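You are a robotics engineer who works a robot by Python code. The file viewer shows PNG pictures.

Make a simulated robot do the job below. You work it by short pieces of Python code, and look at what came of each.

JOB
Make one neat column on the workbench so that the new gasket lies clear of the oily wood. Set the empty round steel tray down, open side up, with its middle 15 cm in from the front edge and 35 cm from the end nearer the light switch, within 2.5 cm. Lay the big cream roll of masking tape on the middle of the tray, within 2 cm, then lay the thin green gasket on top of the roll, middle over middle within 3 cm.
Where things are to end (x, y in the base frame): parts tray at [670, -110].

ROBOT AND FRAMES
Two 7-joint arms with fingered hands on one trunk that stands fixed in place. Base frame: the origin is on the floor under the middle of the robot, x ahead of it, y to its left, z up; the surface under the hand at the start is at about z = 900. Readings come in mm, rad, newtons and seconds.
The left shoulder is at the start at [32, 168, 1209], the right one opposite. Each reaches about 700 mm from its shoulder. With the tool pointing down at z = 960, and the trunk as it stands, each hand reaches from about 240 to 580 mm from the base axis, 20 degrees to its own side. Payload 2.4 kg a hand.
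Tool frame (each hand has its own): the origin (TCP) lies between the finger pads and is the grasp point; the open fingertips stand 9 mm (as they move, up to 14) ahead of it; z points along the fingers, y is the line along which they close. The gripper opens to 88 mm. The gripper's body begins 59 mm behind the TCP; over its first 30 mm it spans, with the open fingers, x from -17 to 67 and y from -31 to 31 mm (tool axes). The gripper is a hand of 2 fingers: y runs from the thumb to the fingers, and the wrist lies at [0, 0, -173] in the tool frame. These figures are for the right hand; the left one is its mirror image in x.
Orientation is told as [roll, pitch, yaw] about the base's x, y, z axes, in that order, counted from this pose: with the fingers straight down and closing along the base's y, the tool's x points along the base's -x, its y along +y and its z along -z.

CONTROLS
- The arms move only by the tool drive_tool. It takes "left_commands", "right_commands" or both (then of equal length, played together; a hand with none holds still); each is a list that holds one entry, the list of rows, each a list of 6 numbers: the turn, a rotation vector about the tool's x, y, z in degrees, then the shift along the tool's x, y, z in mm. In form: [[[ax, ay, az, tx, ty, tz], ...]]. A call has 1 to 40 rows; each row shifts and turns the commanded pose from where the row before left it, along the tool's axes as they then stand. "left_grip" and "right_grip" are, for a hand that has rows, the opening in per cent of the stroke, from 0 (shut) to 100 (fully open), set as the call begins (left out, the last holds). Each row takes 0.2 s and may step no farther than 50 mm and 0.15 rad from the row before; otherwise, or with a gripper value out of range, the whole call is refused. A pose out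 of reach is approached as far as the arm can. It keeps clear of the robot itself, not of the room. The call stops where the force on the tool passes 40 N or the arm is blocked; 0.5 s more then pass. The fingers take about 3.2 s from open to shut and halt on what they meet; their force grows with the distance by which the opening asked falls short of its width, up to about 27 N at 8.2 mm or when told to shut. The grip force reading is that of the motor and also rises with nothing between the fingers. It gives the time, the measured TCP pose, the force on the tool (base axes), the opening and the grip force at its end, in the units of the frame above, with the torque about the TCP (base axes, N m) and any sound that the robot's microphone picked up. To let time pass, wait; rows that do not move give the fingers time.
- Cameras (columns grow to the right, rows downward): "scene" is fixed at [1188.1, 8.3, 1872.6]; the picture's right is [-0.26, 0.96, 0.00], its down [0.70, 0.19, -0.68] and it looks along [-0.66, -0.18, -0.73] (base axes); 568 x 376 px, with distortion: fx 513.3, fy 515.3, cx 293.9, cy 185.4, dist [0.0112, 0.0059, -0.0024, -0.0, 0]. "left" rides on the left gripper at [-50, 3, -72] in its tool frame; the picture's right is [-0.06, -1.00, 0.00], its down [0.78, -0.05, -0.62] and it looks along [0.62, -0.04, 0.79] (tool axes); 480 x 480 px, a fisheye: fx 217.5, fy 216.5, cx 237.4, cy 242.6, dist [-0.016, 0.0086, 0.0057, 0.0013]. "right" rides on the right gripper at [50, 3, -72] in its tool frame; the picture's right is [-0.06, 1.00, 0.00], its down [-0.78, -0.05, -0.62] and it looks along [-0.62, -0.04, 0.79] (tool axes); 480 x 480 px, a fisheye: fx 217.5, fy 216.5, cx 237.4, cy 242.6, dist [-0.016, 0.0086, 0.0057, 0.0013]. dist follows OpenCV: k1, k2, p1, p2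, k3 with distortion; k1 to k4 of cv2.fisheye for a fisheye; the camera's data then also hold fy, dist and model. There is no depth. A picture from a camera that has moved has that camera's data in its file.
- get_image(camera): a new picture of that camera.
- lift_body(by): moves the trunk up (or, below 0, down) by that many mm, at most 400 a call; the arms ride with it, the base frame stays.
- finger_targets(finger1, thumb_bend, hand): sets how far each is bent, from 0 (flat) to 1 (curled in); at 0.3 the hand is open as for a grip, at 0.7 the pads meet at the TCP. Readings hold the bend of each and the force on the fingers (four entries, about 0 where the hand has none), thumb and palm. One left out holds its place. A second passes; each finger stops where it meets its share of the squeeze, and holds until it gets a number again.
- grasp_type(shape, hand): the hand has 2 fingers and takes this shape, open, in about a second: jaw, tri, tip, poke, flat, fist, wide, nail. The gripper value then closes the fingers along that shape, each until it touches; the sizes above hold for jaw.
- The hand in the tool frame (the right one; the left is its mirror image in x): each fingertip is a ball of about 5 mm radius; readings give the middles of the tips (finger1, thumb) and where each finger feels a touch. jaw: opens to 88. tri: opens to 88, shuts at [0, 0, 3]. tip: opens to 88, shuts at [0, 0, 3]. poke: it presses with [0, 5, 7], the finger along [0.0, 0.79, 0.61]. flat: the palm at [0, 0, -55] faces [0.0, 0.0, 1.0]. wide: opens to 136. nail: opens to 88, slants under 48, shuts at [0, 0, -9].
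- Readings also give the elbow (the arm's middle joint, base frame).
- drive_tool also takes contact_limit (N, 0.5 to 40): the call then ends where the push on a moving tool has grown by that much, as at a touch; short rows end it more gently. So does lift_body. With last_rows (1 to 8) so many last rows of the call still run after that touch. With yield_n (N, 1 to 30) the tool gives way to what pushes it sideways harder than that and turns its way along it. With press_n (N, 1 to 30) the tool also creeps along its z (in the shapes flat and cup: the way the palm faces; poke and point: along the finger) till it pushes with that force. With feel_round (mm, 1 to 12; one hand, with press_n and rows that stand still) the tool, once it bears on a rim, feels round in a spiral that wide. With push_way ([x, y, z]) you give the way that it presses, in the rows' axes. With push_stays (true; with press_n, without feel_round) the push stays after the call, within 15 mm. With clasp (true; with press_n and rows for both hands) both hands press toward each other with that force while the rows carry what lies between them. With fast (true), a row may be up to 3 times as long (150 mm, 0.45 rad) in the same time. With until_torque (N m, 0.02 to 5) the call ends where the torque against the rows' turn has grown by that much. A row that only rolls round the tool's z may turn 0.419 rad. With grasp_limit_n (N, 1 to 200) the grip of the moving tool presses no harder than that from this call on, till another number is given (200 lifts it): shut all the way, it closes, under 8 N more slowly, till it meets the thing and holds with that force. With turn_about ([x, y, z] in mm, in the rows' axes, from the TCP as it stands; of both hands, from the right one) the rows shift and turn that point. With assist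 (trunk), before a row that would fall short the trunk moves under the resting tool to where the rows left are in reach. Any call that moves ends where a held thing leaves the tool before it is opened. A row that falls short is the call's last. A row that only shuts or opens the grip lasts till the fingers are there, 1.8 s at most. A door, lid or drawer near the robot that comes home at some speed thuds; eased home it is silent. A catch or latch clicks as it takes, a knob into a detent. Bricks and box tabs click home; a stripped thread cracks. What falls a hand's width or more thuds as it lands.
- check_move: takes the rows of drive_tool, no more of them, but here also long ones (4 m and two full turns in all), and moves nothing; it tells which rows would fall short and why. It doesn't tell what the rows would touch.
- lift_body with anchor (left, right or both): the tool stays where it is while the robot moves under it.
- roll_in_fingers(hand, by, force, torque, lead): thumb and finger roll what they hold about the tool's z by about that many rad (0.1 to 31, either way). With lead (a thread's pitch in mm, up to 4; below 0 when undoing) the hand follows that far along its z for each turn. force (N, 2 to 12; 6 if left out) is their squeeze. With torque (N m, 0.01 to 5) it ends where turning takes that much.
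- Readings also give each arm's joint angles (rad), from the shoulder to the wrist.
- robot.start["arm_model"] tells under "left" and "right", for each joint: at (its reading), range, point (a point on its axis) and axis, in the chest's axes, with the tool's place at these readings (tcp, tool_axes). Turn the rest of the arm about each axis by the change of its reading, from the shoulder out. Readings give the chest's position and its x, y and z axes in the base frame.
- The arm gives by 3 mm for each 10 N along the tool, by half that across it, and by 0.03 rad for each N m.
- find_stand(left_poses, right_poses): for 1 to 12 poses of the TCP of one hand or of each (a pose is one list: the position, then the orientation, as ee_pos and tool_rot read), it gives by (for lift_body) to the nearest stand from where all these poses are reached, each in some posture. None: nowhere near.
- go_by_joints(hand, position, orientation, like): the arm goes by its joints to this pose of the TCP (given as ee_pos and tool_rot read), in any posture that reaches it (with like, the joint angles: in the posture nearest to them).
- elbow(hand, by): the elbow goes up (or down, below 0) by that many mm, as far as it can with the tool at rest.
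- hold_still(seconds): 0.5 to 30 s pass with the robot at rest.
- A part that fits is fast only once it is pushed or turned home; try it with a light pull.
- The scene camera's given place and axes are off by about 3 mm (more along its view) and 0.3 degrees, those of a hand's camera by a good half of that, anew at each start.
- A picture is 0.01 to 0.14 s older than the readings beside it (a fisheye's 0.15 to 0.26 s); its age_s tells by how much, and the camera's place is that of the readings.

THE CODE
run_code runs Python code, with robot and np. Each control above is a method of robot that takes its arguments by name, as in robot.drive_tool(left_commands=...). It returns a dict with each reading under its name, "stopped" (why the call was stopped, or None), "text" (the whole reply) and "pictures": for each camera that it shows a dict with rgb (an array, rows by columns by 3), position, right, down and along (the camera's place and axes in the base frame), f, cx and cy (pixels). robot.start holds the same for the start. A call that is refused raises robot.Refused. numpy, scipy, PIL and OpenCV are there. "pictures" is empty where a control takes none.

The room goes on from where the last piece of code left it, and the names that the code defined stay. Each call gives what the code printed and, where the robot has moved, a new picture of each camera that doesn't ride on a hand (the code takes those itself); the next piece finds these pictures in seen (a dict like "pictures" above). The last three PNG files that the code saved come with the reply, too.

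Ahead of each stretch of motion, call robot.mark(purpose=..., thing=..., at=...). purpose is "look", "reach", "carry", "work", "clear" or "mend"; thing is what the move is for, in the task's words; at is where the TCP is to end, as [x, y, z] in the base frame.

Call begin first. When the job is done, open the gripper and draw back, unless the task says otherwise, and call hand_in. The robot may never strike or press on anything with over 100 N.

Request:
begin()

```text
The code runs in /workdir/runs/start0.
time_s: 0.0
left_ee_pos: [353.1, -57.0, 1203.1]
left_tool_rot: [0.001, 0.003, 0.0]
left_ft_force: [0.1, 0.4, 0.3]
left_torque: [-0.02, 0.01, -0.02]
left_width: 88.0
left_grip_force: 0.2
left_shape: jaw
left_bend: [0.3, 0.3]
left_finger forces: [0.0, 0.1, 0.0, 0.0, 0.0, 0.1]
left_fingertips: [[-0.4, 49.2, 3.1], [-0.3, -49.4, 2.8]]
left_joint angles: [1.798, 0.082, -1.157, 1.468, -1.424, 2.009, -0.115]
left_elbow: [295.4, 163.7, 1268.5]
right_ee_pos: [291.8, -391.8, 1165.1]
right_tool_rot: [-0.001, 0.001, 0.002]
right_ft_force: [-1.0, 0.3, 0.8]
right_torque: [0.01, 0.07, 0.02]
right_width: 87.9
right_grip_force: 0.1
right_shape: jaw
right_bend: [0.3, 0.3]
right_finger forces: [0.1, 0.1, 0.0, 0.1, 0.1, 0.0]
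right_fingertips: [[0.0, 48.8, 4.1], [-0.7, -49.3, 3.5]]
right_joint angles: [0.23, 1.838, 0.082, 1.819, 1.895, -1.758, -1.307]
right_elbow: [45.2, -428.2, 1288.9]
trunk travel left (down, up): [-438.0, 412.0]
chest position: [15.8, -1.6, 1209.5]
chest axes: [[0.9987, 0.0005, -0.0516], [-0.0004, 1.0, 0.0019], [0.0516, -0.0018, 0.9987]]
at 0 s; pictures: scene
```

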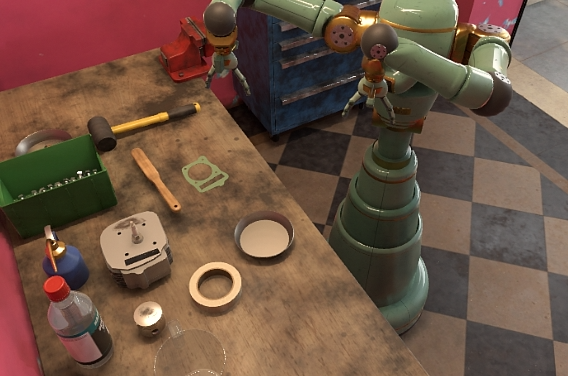

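```python
import numpy as np, cv2
from PIL import Image
print(robot.start.keys())
print(robot.start['arm_model'])
r=robot.get_image(camera='scene')
P=r['pictures']['scene']
print({k:v for k,v in P.items() if k!='rgb'})
im=Image.fromarray(P['rgb']); im.resize((568*3,376*3),Image.LANCZOS).save('s.png')
for c in ['left','right']:
    r=robot.get_image(camera=c); Q=r['pictures'][c]
    print({k:v for k,v in Q.items() if k!='rgb'})
    Image.fromarray(Q['rgb']).resize((960,960),Image.LANCZOS).save(c+'.png')
```

```text
dict_keys(['stopped', 'text', 'time_s', 'left_ee_pos', 'left_tool_rot', 'left_ft_force', 'left_torque', 'left_width', 'left_grip_force', 'left_shape', 'left_bend', 'left_finger forces', 'left_fingertips', 'left_joint angles', 'left_elbow', 'right_ee_pos', 'right_tool_rot', 'right_ft_force', 'right_torque', 'right_width', 'right_grip_force', 'right_shape', 'right_bend', 'right_finger forces', 'right_fingertips', 'right_joint angles', 'right_elbow', 'trunk travel left (down, up)', 'chest position', 'chest axes', 'pictures', 'arm_model'])
{'left': {'at': [1.79839, 0.08238, -1.15733, 1.46835, -1.42367, 2.00852, -0.11432], 'range': [[-1.15192, 2.96706], [-0.40143, 2.56563], [-2.56563, 2.56563], [0.03491, 2.51327], [-2.86234, 2.86234], [-2.00713, 2.00713], [-3.00197, 3.00197]], 'point': [[16.5, 106.0, 0.1], [16.5, 170.1, 0.0], [95.2, 176.8, 18.4], [278.4, 167.3, 72.7], [311.4, 100.4, 112.2], [325.1, -52.1, 185.4], [328.0, -52.3, 130.5]], 'axis': [[-0.0001, -1.0, 0.0018], [-0.2284, 0.0018, 0.9736], [-0.9703, -0.0826, -0.2275], [0.2413, -0.4021, -0.8832], [-0.0807, 0.8987, -0.4312], [0.992, 0.1145, 0.0529], [-0.0535, 0.0026, 0.9986]], 'slides': [False, False, False, False, False, False, False], 'tcp': [334.3, -52.6, 12.6], 'tool_axes': [[-0.9986, -0.0004, -0.0535], [-0.0003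, 1.0, -0.0027], [0.0535, -0.0026, -0.9986]]}, 'right': {'at': [0.22986, 1.83801, 0.08255, 1.81951, 1.89508, -1.75667, -1.30673], 'range': [[-1.15192, 2.96706], [-0.40143, 2.56563], [-2.56563, 2.56563], [0.03491, 2.51327], [-2.86234, 2.86234], [-2.00713, 2.00713], [-3.00197, 3.00197]], 'point': [[16.5, -101.5, 0.5], [16.5, -165.6, 0.6], [11.5, -243.8, 21.6], [26.1, -425.6, 79.0], [105.8, -430.5, 106.6], [264.8, -386.6, 146.4], [267.7, -386.8, 91.5]], 'axis': [[-0.0001, -1.0, 0.0018], [-0.973, -0.0003, -0.2307], [-0.061, -0.964, 0.2587], [-0.302, 0.2649, 0.9158], [0.9371, 0.2588, 0.2342], [0.2621, -0.9649, 0.0177], [0.0533, -0.0038, -0.9986]], 'slides': [False, False, False, False, False, False, False], 'tcp': [274.0, -387.2, -26.5], 'tool_axes': [[-0.9986, -0.0018, -0.0533], [-0.0016, 1.0, -0.0039], [0.0533, -0.0038, -0.9986]]}}
{'position': array([1188.1,    8.3, 1872.6]), 'right': array([-0.2623,  0.965 ,  0.    ]), 'down': array([ 0.7036,  0.1913, -0.6844]), 'along': array([-0.6604, -0.1796, -0.7291]), 'f': 513.3, 'cx': 293.9, 'cy': 185.4, 'fy': 515.3, 'dist': array([ 0.0112,  0.0059, -0.0024, -0.    ,  0.    ]), 'model': 'radial', 'age_s': 0.11}
{'position': array([ 404. ,  -53. , 1275.6]), 'right': array([ 0.0621, -0.998 , -0.0026]), 'down': array([-0.7836, -0.0504,  0.6192]), 'along': array([-0.6181, -0.0365, -0.7852]), 'f': 217.5, 'cx': 237.4, 'cy': 242.6, 'fy': 216.5, 'dist': array([-0.016 ,  0.0086,  0.0057,  0.0013]), 'model': 'fisheye', 'age_s': 0.22}
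{'position': array([ 242. , -387.7, 1237.8]), 'right': array([ 5.950e-02,  9.982e-01, -6.000e-04]), 'down': array([ 0.7846, -0.0464,  0.6182]), 'along': array([ 0.6171, -0.0373, -0.786 ]), 'f': 217.5, 'cx': 237.4, 'cy': 242.6, 'fy': 216.5, 'dist': array([-0.016 ,  0.0086,  0.0057,  0.0013]), 'model': 'fisheye', 'age_s': 0.19}
at 0 s; pictures: s.png, left.png, right.png
```

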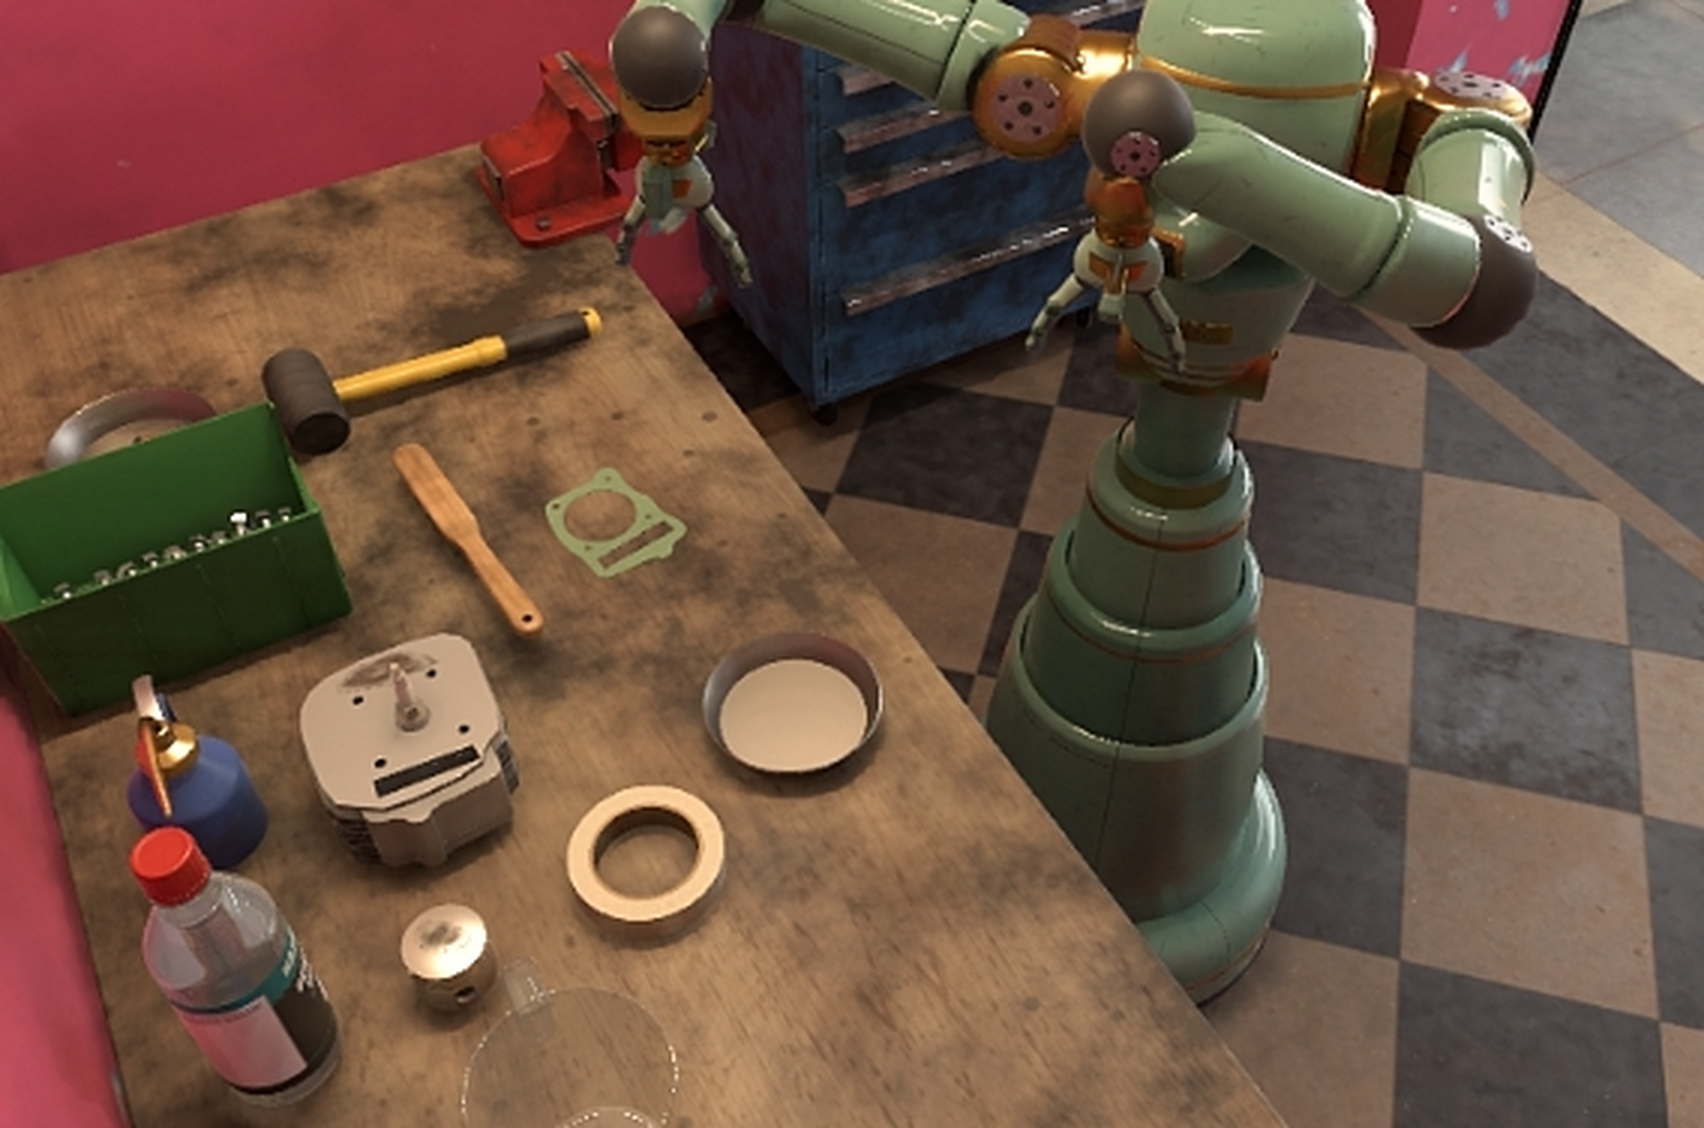

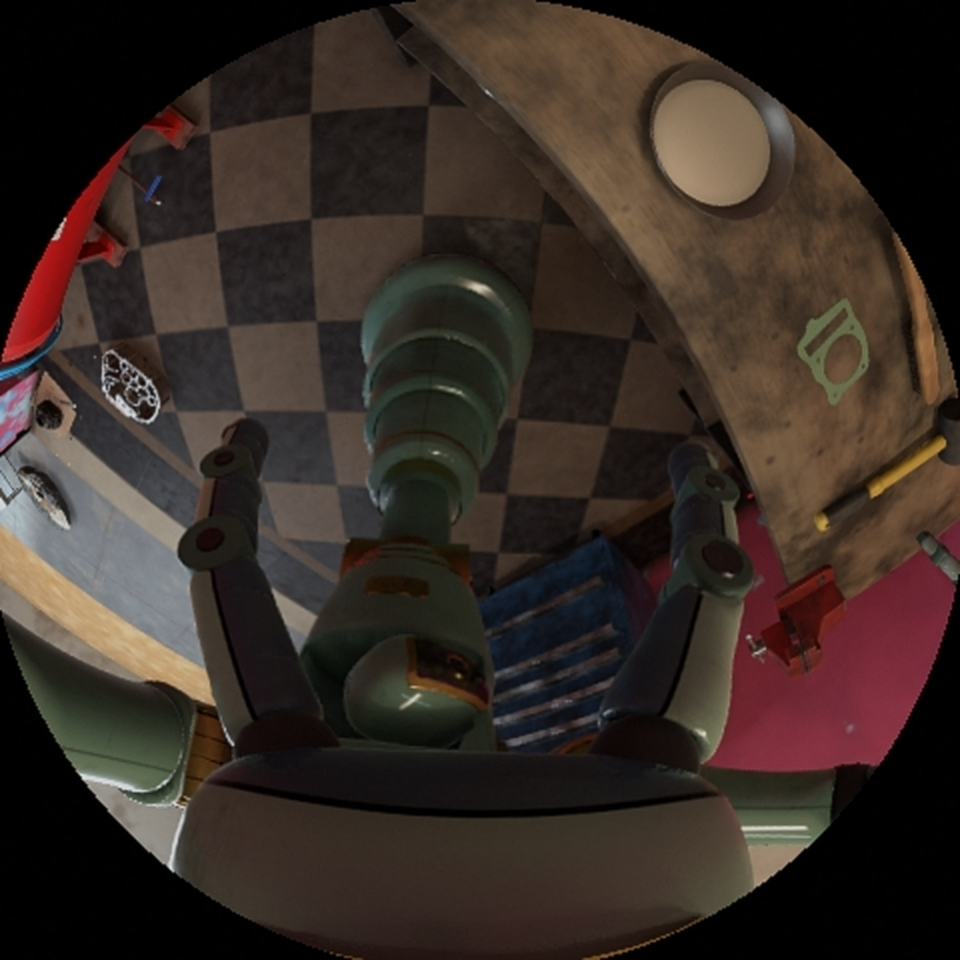

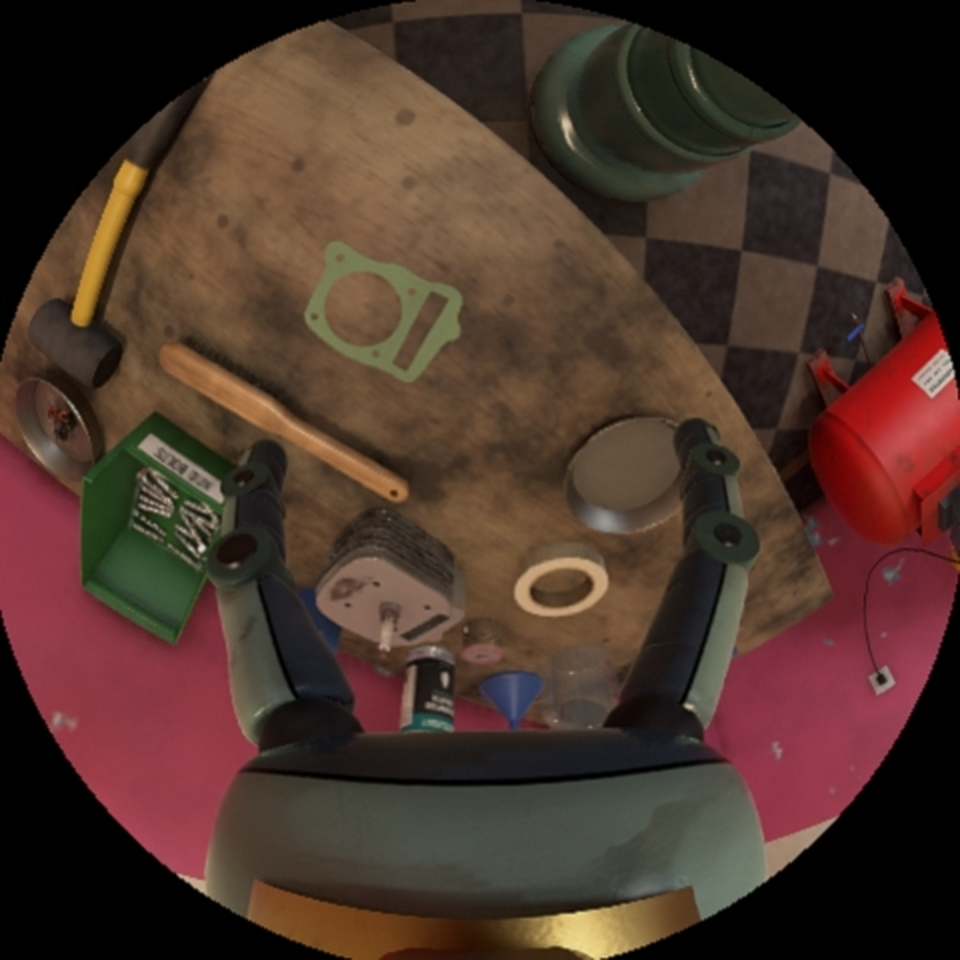

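```python
from scipy.spatial.transform import Rotation as Rot
from scipy.optimize import least_squares
def ray(P,u,v):
    K=np.array([[P['f'],0,P['cx']],[0,P.get('fy',P['f']),P['cy']],[0,0,1.]])
    pt=np.array([[[u,v]]],float)
    if P['model']=='fisheye':
        xd=(u-P['cx'])/P['f']; yd=(v-P['cy'])/P['fy']; td=np.hypot(xd,yd); k=P['dist']; t=td
        for _ in range(20):
            f=t*(1+k[0]*t**2+k[1]*t**4+k[2]*t**6+k[3]*t**8)-td
            df=1+3*k[0]*t**2+5*k[1]*t**4+7*k[2]*t**6+9*k[3]*t**8
            t-=f/df
        s=np.sin(t)/max(td,1e-9); c=np.array([xd*s,yd*s,np.cos(t)])
    else:
        x,y=cv2.undistortPoints(pt,K,np.array(P['dist']))[0,0]; c=np.array([x,y,1.]); c/=np.linalg.norm(c)
    d=c[0]*np.array(P['right'])+c[1]*np.array(P['down'])+c[2]*np.array(P['along'])
    return np.array(P['position'],float),d/np.linalg.norm(d)
def onz(P,u,v,z):
    o,d=ray(P,u,v); return o+d*(z-o[2])/d[2]
def proj(P,X):
    X=np.atleast_2d(X)-np.array(P['position']); c=np.stack([X@P['right'],X@P['down'],X@P['along']],1)
    if P['model']=='fisheye':
        r=np.hypot(c[:,0],c[:,1]); t=np.arctan2(r,c[:,2]); k=P['dist']
        td=t*(1+k[0]*t**2+k[1]*t**4+k[2]*t**6+k[3]*t**8)
        return np.stack([P['cx']+P['f']*td*c[:,0]/r,P['cy']+P['fy']*td*c[:,1]/r],1)
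    K=np.array([[P['f'],0,P['cx']],[0,P['fy'],P['cy']],[0,0,1.]])
    return cv2.projectPoints(c.reshape(-1,1,3),np.zeros(3),np.zeros(3),K,np.array(P['dist']))[0][:,0]
def tri(obs):
    A=np.zeros((3,3));b=np.zeros(3);R=[]
    for P,u,v in obs:
        o,d=ray(P,u,v);M=np.eye(3)-np.outer(d,d);A+=M;b+=M@o;R.append((o,d))
    X=np.linalg.solve(A,b)
    return X,[round(float(np.linalg.norm(np.cross(X-o,d))),1) for o,d in R]
def crop(P,u0,v0,u1,v1,s,name,pts=None,grid=10,gain=1.0):
    a=P['rgb'][v0:v1,u0:u1]
    a=np.clip(a.astype(float)*gain,0,255).astype(np.uint8)
    a=cv2.resize(a,None,fx=s,fy=s,interpolation=cv2.INTER_CUBIC).copy()
    if grid:
        for u in range((u0//grid+1)*grid,u1,grid):
            x=int((u-u0+.5)*s); cv2.line(a,(x,0),(x,8),(0,255,255),1); cv2.putText(a,str(u),(x-12,20),0,0.38,(0,255,255),1)
        for v in range((v0//grid+1)*grid,v1,grid):
            y=int((v-v0+.5)*s); cv2.line(a,(0,y),(8,y),(0,255,255),1); cv2.putText(a,str(v),(10,y+4),0,0.38,(0,255,255),1)
    if pts is not None:
        for u,v in pts: cv2.circle(a,(int(round((u-u0+.5)*s)),int(round((v-v0+.5)*s))),1,(255,0,0),-1)
    Image.fromarray(a).save(name)
S0=robot.get_image(camera='scene')['pictures']['scene']
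L0=robot.get_image(camera='left')['pictures']['left']
R0=robot.get_image(camera='right')['pictures']['right']
crop(S0,170,145,310,325,7,'a.png')
crop(R0,140,105,360,320,5,'b.png',gain=1.4)
crop(L0,310,20,470,220,5,'c.png',gain=1.4)
for p in [(640/3,280/3),(1280/3,1125/3),(950/3,680/3)]: print(onz(S0,*p,900))
```

```text
[  -4.97446152 -576.35005455  900.        ]
[722.98650897 147.33341621 900.        ]
[ 424.27537751 -142.3882772   900.        ]
at 0 s; pictures: a.png, b.png, c.png
```

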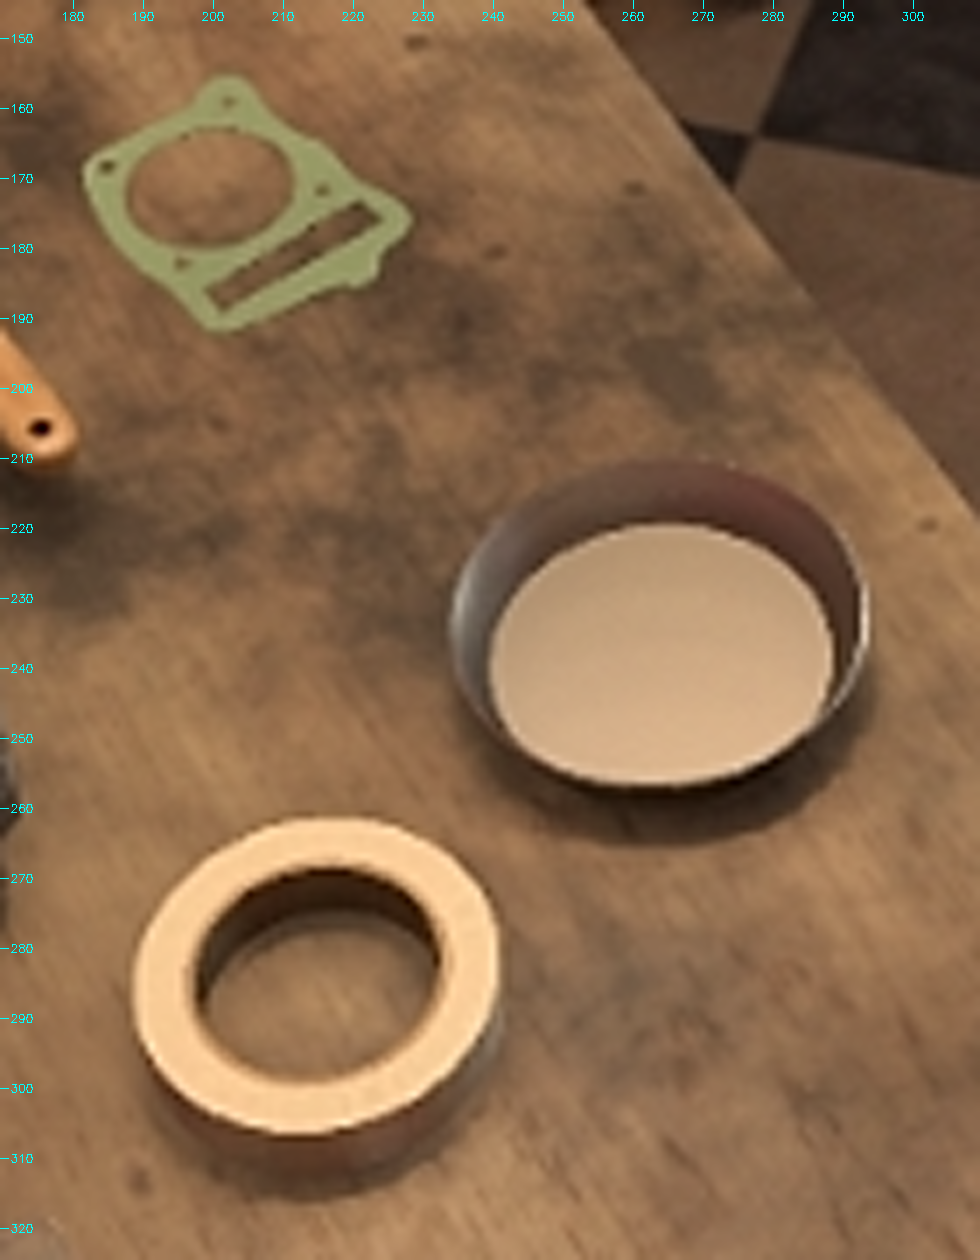

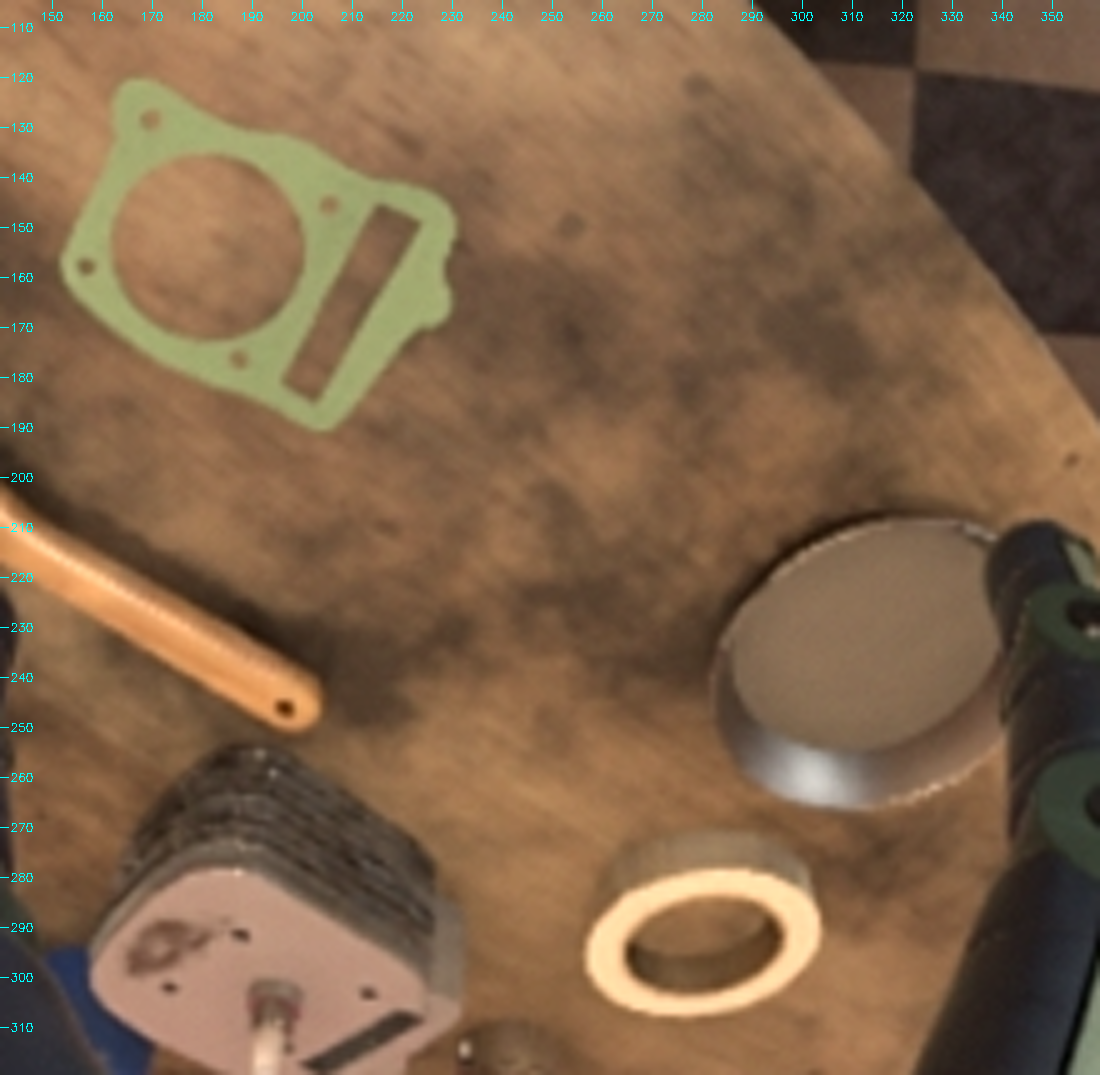

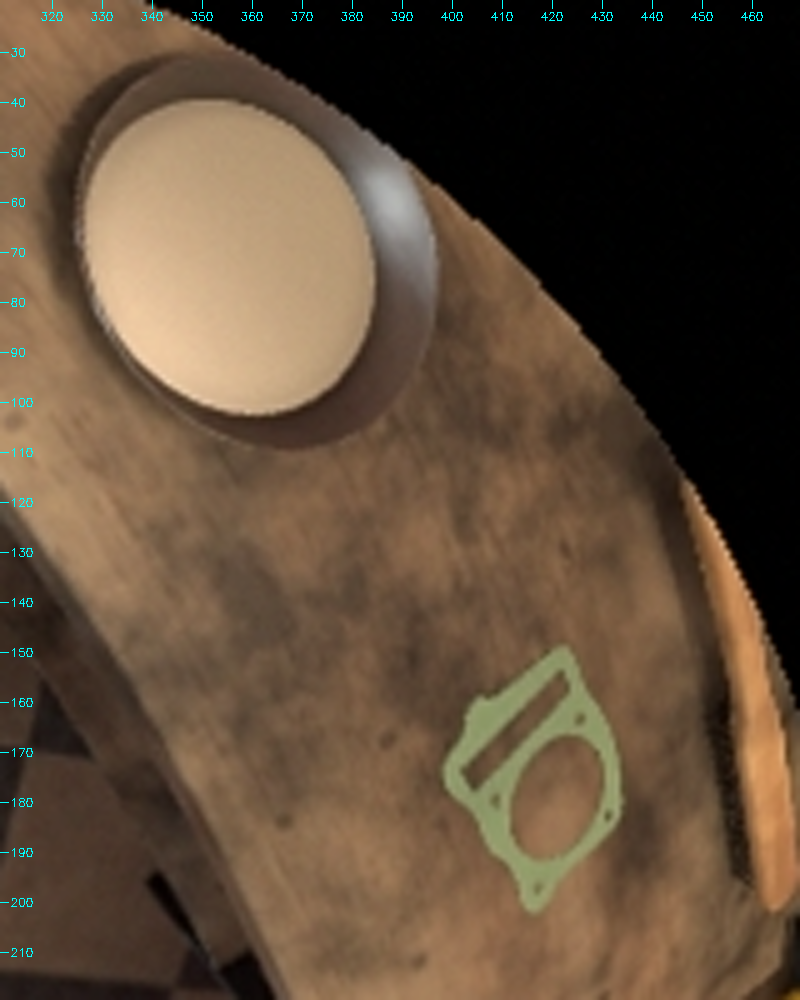

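```python
sc=lambda x,y:(170+x/7-.5,145+y/7-.5)
rc=lambda x,y:(140+x/5-.5,105+y/5-.5)
lc=lambda x,y:(310+x/5-.5,20+y/5-.5)
for n,s,r_,l in [('A',(228,101),(150,120),(538,888)),('B',(107,165),(86,267),(608,816)),('C',(182,263),(238,358),(580,719)),('D',(323,190),(330,206),(496,800)),('spot',(635,188),(697,84),(284,821)),('spot2',(497,252),(571,224),(387,740)),('spot3',(928,524),(1072,460),(14,422))]:
    print(n,tri([(S0,*sc(*s)),(R0,*rc(*r_)),(L0,*lc(*l))]), tri([(R0,*rc(*r_)),(L0,*lc(*l))]))
def fitcirc(obs,x0,fixz=None):
    def res(p):
        z=p[3] if fixz is None else fixz
        out=[]
        for P,pts in obs:
            for u,v in pts:
                X=onz(P,u,v,z); out.append(np.hypot(X[0]-p[0],X[1]-p[1])-p[2])
        return np.array(out)
    s=least_squares(res,x0); return s.x.round(1),np.round(np.sqrt(np.mean(s.fun**2)),2)
tr_s=[sc(*p) for p in [(449,625),(470,555),(540,490),(660,457),(760,476),(840,540),(869,615),(845,690),(760,768),(650,788),(540,766),(475,705)]]
tr_r=[rc(*p) for p in [(711,685),(735,620),(800,555),(870,520),(940,517),(985,535),(730,760),(790,800),(860,810),(930,792),(985,757)]]
tr_l=[lc(*p) for p in [(76,215),(90,135),(135,78),(180,56),(437,260),(425,345),(370,425),(290,450),(200,425),(130,365),(90,290)]]
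print('tray rim',fitcirc([(S0,tr_s),(R0,tr_r),(L0,tr_l)],[500,-200,70,925]))
print('tray rim RL',fitcirc([(R0,tr_r),(L0,tr_l)],[500,-200,70,925]))
tb_s=[sc(*p) for p in [(489,665),(520,590),(590,537),(670,522),(760,548),(815,600),(833,660)]]
tb_l=[lc(*p) for p in [(85,215),(115,140),(160,107),(210,99),(280,120),(345,185),(376,275),(355,360),(300,407),(250,415),(190,398)]]
tb_r=[rc(*p) for p in [(732,665),(755,720),(800,745),(850,750),(920,728),(975,680)]]
print('tray bottom',fitcirc([(S0,tb_s),(R0,tb_r),(L0,tb_l)],[500,-200,60,905]))
ro_s=[sc(*p) for p in [(133,990),(160,905),(230,842),(330,817),(420,838),(480,895),(500,965),(475,1040),(400,1108),(300,1135),(210,1113),(152,1055)]]
ro_r=[rc(*p) for p in [(585,952),(605,910),(660,880),(730,868),(790,882),(821,922),(800,970),(745,1003),(680,1016),(615,998)]]
print('roll out',fitcirc([(S0,ro_s),(R0,ro_r)],[600,-200,55,925]))
ri_s=[sc(*p) for p in [(193,985),(220,915),(270,877),(330,865),(400,887),(443,955),(420,1030),(370,1070),(305,1084),(230,1058)]]
ri_r=[rc(*p) for p in [(625,952),(655,912),(720,894),(765,905),(783,932),(750,975),(685,992),(640,978)]]
print('roll in',fitcirc([(S0,ri_s),(R0,ri_r)],[600,-200,38,925]))
def ortho(P,x0,x1,y0,y1,z,s=1.0,gain=1.0):
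    # picture: up = +x, left = +y
    xs=np.arange(x1,x0,-1/s); ys=np.arange(y1,y0,-1/s)
    X,Y=np.meshgrid(xs,ys,indexing='ij'); W=np.stack([X.ravel(),Y.ravel(),np.full(X.size,z)],1)
    uv=proj(P,W).reshape(X.shape+(2,)).astype(np.float32)
    a=cv2.remap(P['rgb'],uv[...,0],uv[...,1],cv2.INTER_CUBIC)
    a=np.clip(a*float(gain),0,255).astype(np.uint8)
    g=100 if (x1-x0)>500 else (50 if (x1-x0)>220 else 10)
    for x in range(int(np.ceil(x0/g))*g,int(x1),g):
        r=int((x1-x)*s); cv2.line(a,(0,r),(10,r),(0,255,255),1); cv2.putText(a,str(x),(12,r+4),0,0.4,(0,255,255),1)
    for y in range(int(np.ceil(y0/g))*g,int(y1),g):
        c=int((y1-y)*s); cv2.line(a,(c,0),(c,10),(0,255,255),1); cv2.putText(a,str(y),(c-14,22),0,0.4,(0,255,255),1)
    return a
a=ortho(S0,100,1100,-800,300,900,1.0); cv2.circle(a,(300+110,1100-670),70,(255,0,0),1); Image.fromarray(a).save('a.png')
a=ortho(R0,100,1100,-800,300,900,1.0,1.4); cv2.circle(a,(300+110,1100-670),70,(255,0,0),1); Image.fromarray(a).save('b.png')
```

```text
A (array([ 276.87285941, -497.30021014,  898.93553252]), [2.0, 2.0, 0.2]) (array([ 276.83818003, -494.9446842 ,  900.67984162]), [0.5, 0.5])
B (array([ 322.90527049, -528.03913511,  899.08769534]), [2.3, 2.2, 0.4]) (array([ 322.83795131, -525.78600187,  900.02676364]), [0.8, 0.8])
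C (array([ 362.9121387 , -481.00933912,  898.75259919]), [1.9, 2.1, 0.9]) (array([ 362.85829017, -479.68472542,  898.92635679]), [1.2, 1.2])
D (array([ 313.37002583, -443.6761983 ,  899.50832236]), [2.0, 2.0, 0.4]) (array([ 313.23904818, -442.08686757,  900.24152453]), [0.9, 0.9])
spot (array([ 279.54422175, -329.20245306,  898.07139104]), [2.8, 2.0, 1.2]) (array([ 279.42469789, -327.6137457 ,  897.91442599]), [0.7, 0.7])
spot2 (array([ 325.25534368, -369.20938985,  897.83823178]), [2.5, 2.2, 0.9]) (array([ 325.15733419, -367.71651057,  897.89846213]), [1.0, 1.0])
spot3 (array([ 411.02589916, -179.13084886,  899.22514611]), [3.1, 1.8, 2.2]) (array([ 411.36119367, -177.15608154,  897.76007585]), [0.8, 0.8])
tray rim (array([ 492.9, -251.6,   70.1,  923.1]), np.float64(1.9))
tray rim RL (array([ 494.2, -250.4,   70.6,  921.2]), np.float64(1.1))
tray bottom (array([ 492.8, -252.3,   58.6,  899.2]), np.float64(1.9))
roll out (array([ 650.1, -313. ,   56.3,  923.4]), np.float64(1.46))
roll in (array([ 649.8, -312.5,   38.2,  922.3]), np.float64(1.5))
at 0 s; pictures: a.png, b.png
```

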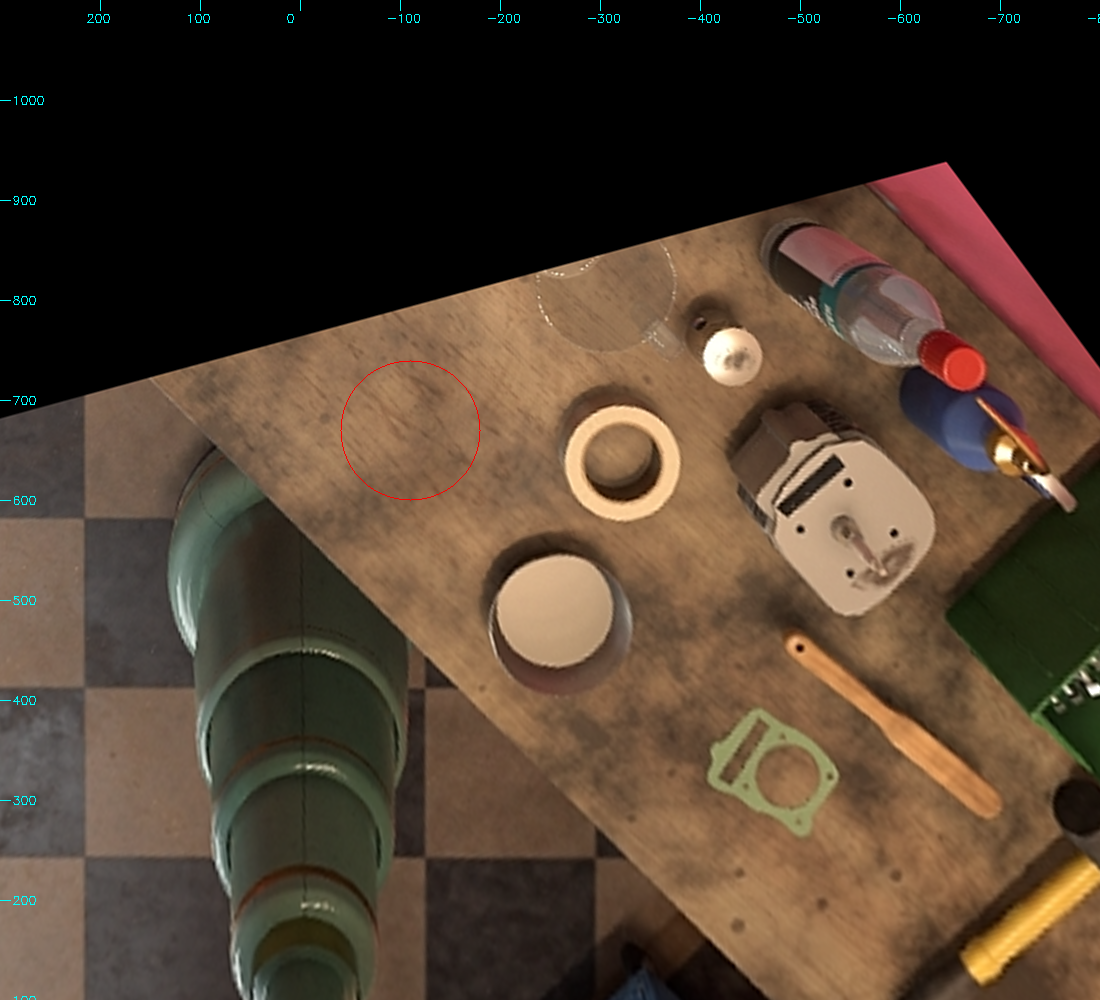

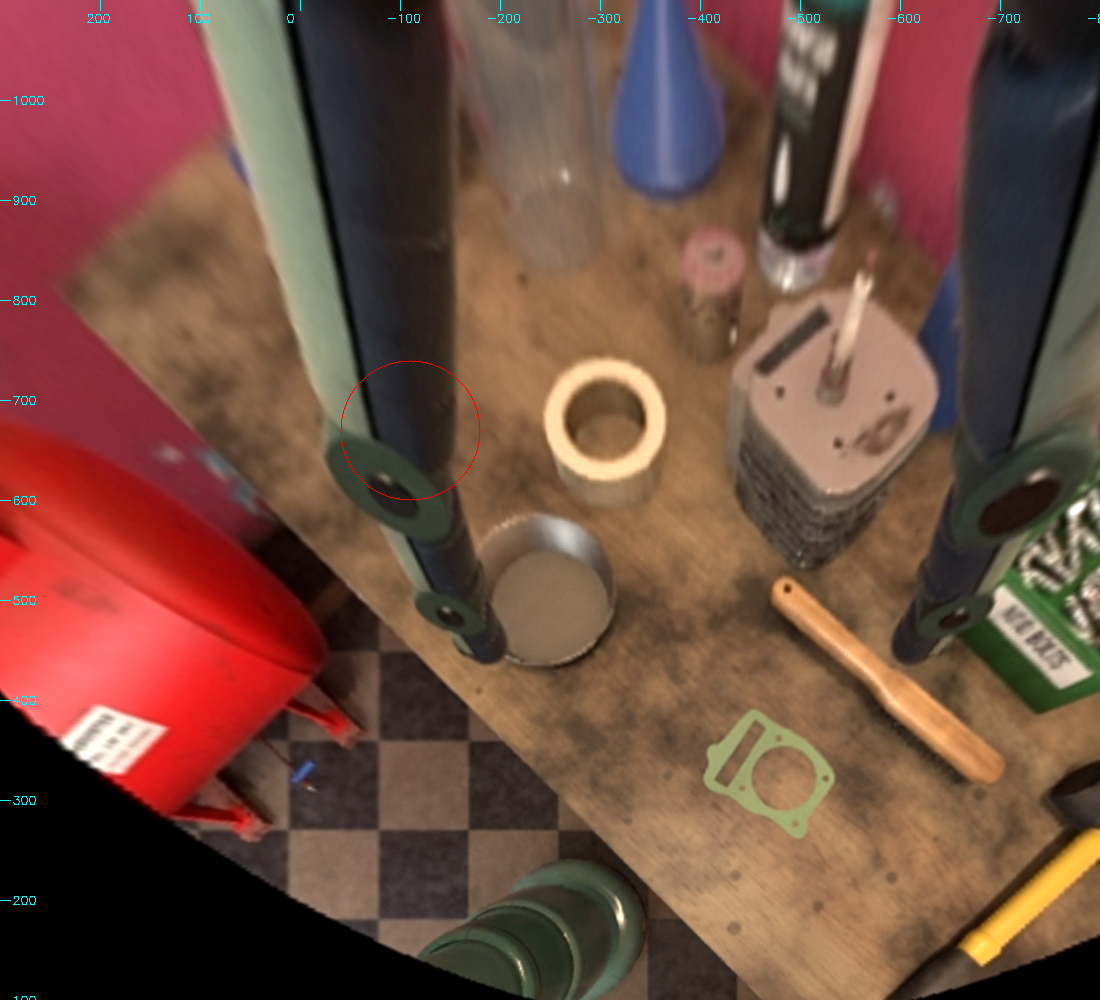

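```python
RD=np.diag([-1.,1,-1])
def rpy2R(rpy): return Rot.from_euler('xyz',rpy).as_matrix()@RD
def R2rpy(R): return Rot.from_matrix(R@RD).as_euler('xyz')
def mkR(yaw,tx=0,ty=0):
    # yaw about base z (deg), then tilt about tool x, tool y (deg)
    return Rot.from_euler('z',yaw,degrees=True).as_matrix()@RD@Rot.from_euler('x',tx,degrees=True).as_matrix()@Rot.from_euler('y',ty,degrees=True).as_matrix()
def pose(p,R): return [float(v) for v in list(p)+list(R2rpy(R))]
for name,p,R in [('roll near',[604,-302,917],mkR(77)),('roll near-',[604,-302,917],mkR(-103)),('goal roll',[623,-114,920],mkR(95)),('goal roll-',[623,-114,920],mkR(-85)),('goal ctr',[670,-110,935],mkR(0)),('far',[720,-110,935],mkR(0)),('far2',[780,-110,935],mkR(0)),('gasket',[340,-450,905],mkR(-35)),('rollctr',[650,-313,920],mkR(0))]:
    r=robot.find_stand(right_poses=[pose(p,R)]); print(name,r['text'])
a=ortho(R0,250,410,-550,-390,900,6,1.4); Image.fromarray(a).save('a.png')
crop(S0,190,20,270,105,10,'b.png',gain=1.4); crop(S0,335,50,410,135,10,'c.png',gain=1.4)
```

```text
roll near by: None
roll near- by: None
goal roll by: None
goal roll- by: None
goal ctr by: None
far by: None
far2 by: None
gasket by: -100.0
rollctr by: None
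at 0 s; pictures: scene, a.png, b.png, c.png
```

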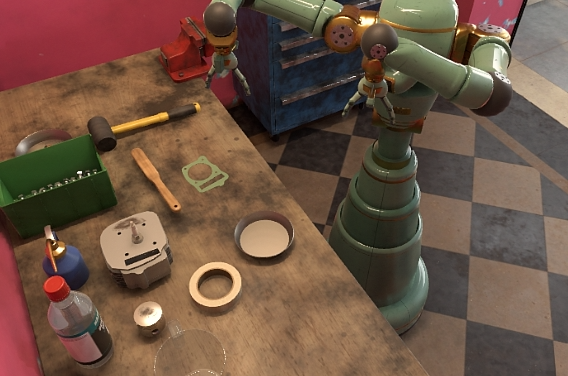

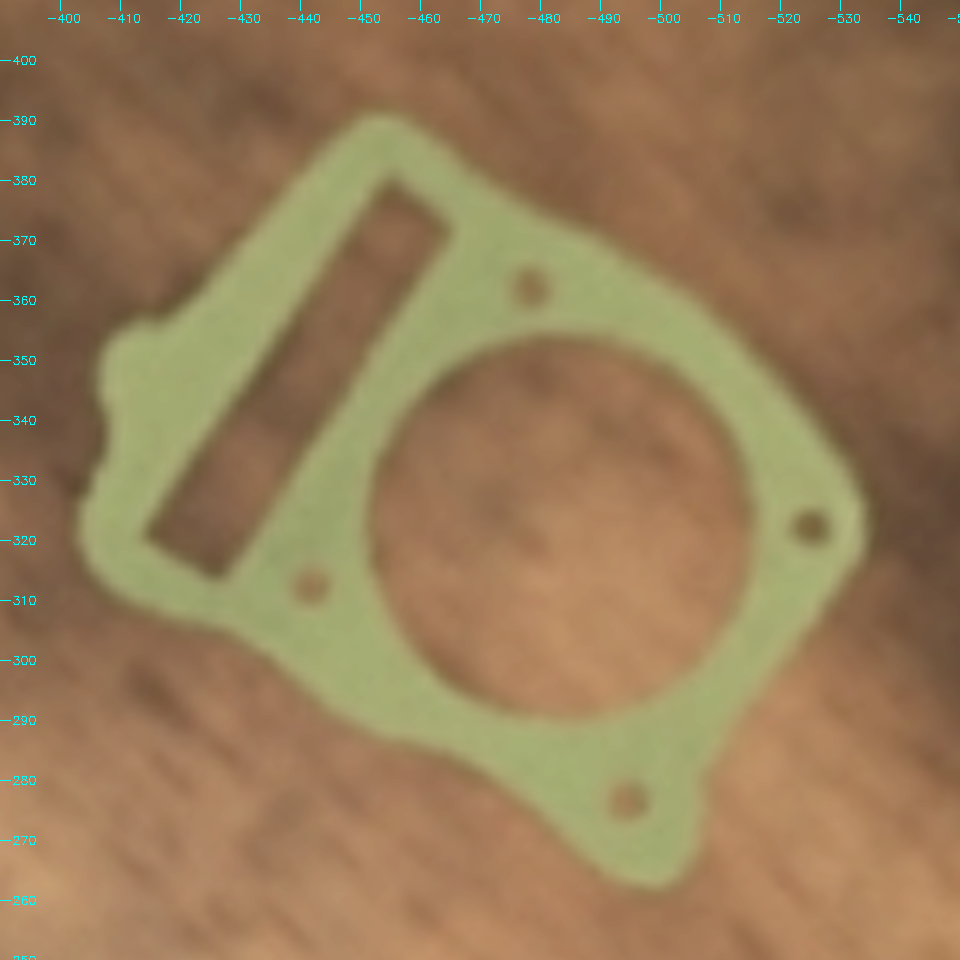

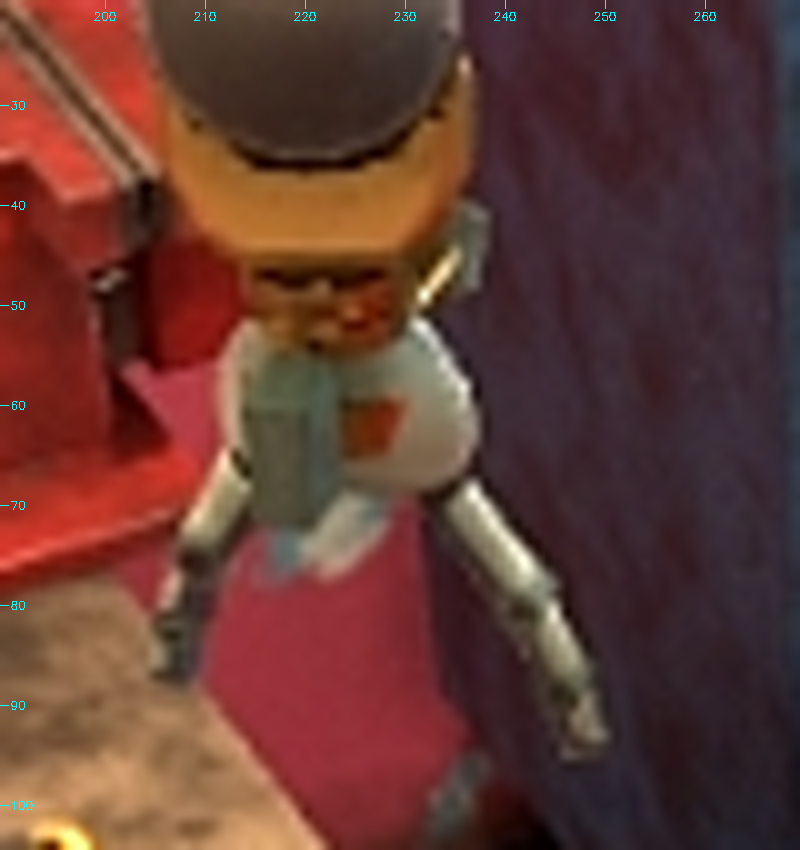

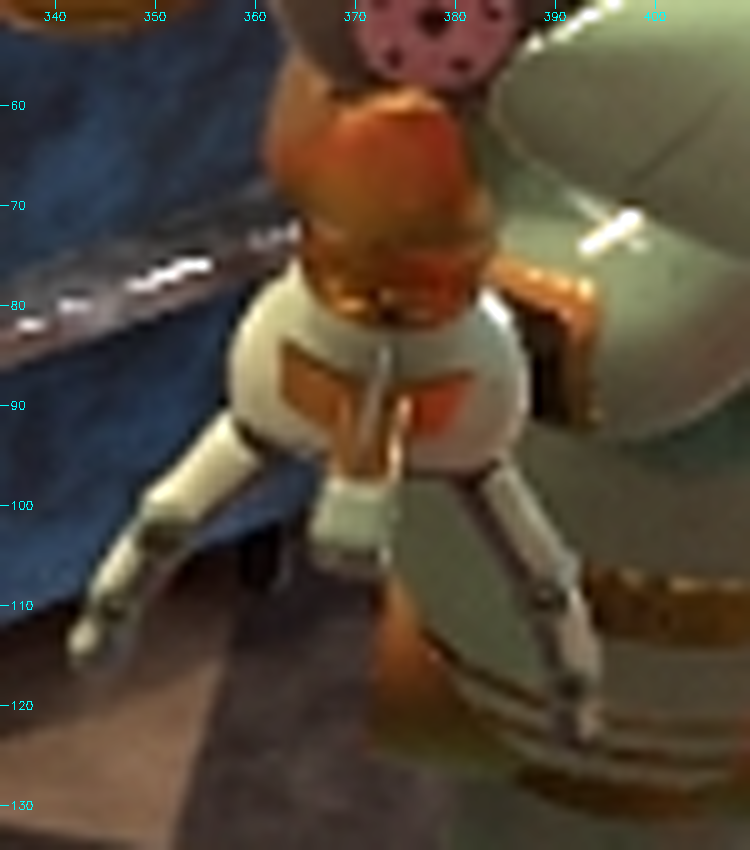

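```python
AM=robot.start['arm_model']
def fk(q,hand='right',cp=None,ca=None):
    m=AM[hand]; T=np.eye(4); pts=[]
    for i in range(7):
        a=np.array(m['axis'][i]);a/=np.linalg.norm(a);p=np.array(m['point'][i])
        pts.append(T[:3,:3]@p+T[:3,3])
        Ri=Rot.from_rotvec(a*(q[i]-m['at'][i])).as_matrix(); Ti=np.eye(4);Ti[:3,:3]=Ri;Ti[:3,3]=p-Ri@p; T=T@Ti
    p=T[:3,:3]@np.array(m['tcp'])+T[:3,3]; R=T[:3,:3]@np.array(m['tool_axes']).T
    cp=np.array(robot.start['chest position'] if cp is None else cp); C=np.array(robot.start['chest axes'] if ca is None else ca).T
    return cp+C@p,C@R,[cp+C@x for x in pts]
q0=np.array(robot.start['right_joint angles']); print(fk(q0))
for e in [0.035,0.1,0.2,0.3,0.4,0.5,0.6,0.8]:
    q=q0.copy();q[3]=e;p,R,pts=fk(q);print(e,np.linalg.norm(pts[5]-pts[1]).round(1))
crop(R0,95,205,165,300,10,'a.png',gain=2.5); crop(R0,320,200,390,295,10,'b.png',gain=2.5);crop(L0,80,200,150,295,10,'c.png',gain=2.5)
# tilt needed at goal
for x in [615,630,645,670]:
  for t in [15,20,25,30,35,40,45,50,55]:
    R=mkR(5,0,-t)
    r=robot.find_stand(right_poses=[pose([x,-113,925],R)])
    if r['by'] is not None: print(x,t,r['by'],R[:,2].round(2)); break
```

```text
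(array([ 287.999632  , -388.82310012, 1168.08996042]), array([[-1.00005355e+00, -1.83870616e-03,  1.84147998e-04],
       [-1.83994045e-03,  1.00000641e+00, -2.23624991e-03],
       [-1.86267712e-04, -2.16933211e-03, -1.00006023e+00]]), [array([  32.34495, -103.09265, 1208.9551 ]), array([  32.3757522 , -167.19283   , 1208.93318079]), array([  28.49432085, -245.43334557, 1230.01398366]), array([  46.10620037, -427.33386619, 1286.22718348]), array([ 127.13167632, -432.29745938, 1309.64788459]), array([ 287.99619831, -388.49385624, 1341.24117911]), array([ 287.97609369, -388.60788157, 1286.26252291])])
0.035 520.8
0.1 522.0
0.2 522.8
0.3 522.3
0.4 520.5
0.5 517.4
0.6 513.0
0.8 500.3
615 25 -200.0 [ 0.42  0.04 -0.91]
630 30 -200.0 [ 0.5   0.04 -0.87]
645 35 -200.0 [ 0.57  0.05 -0.82]
670 45 -200.0 [ 0.7   0.06 -0.71]
at 0 s; pictures: scene, a.png, b.png, c.png
```

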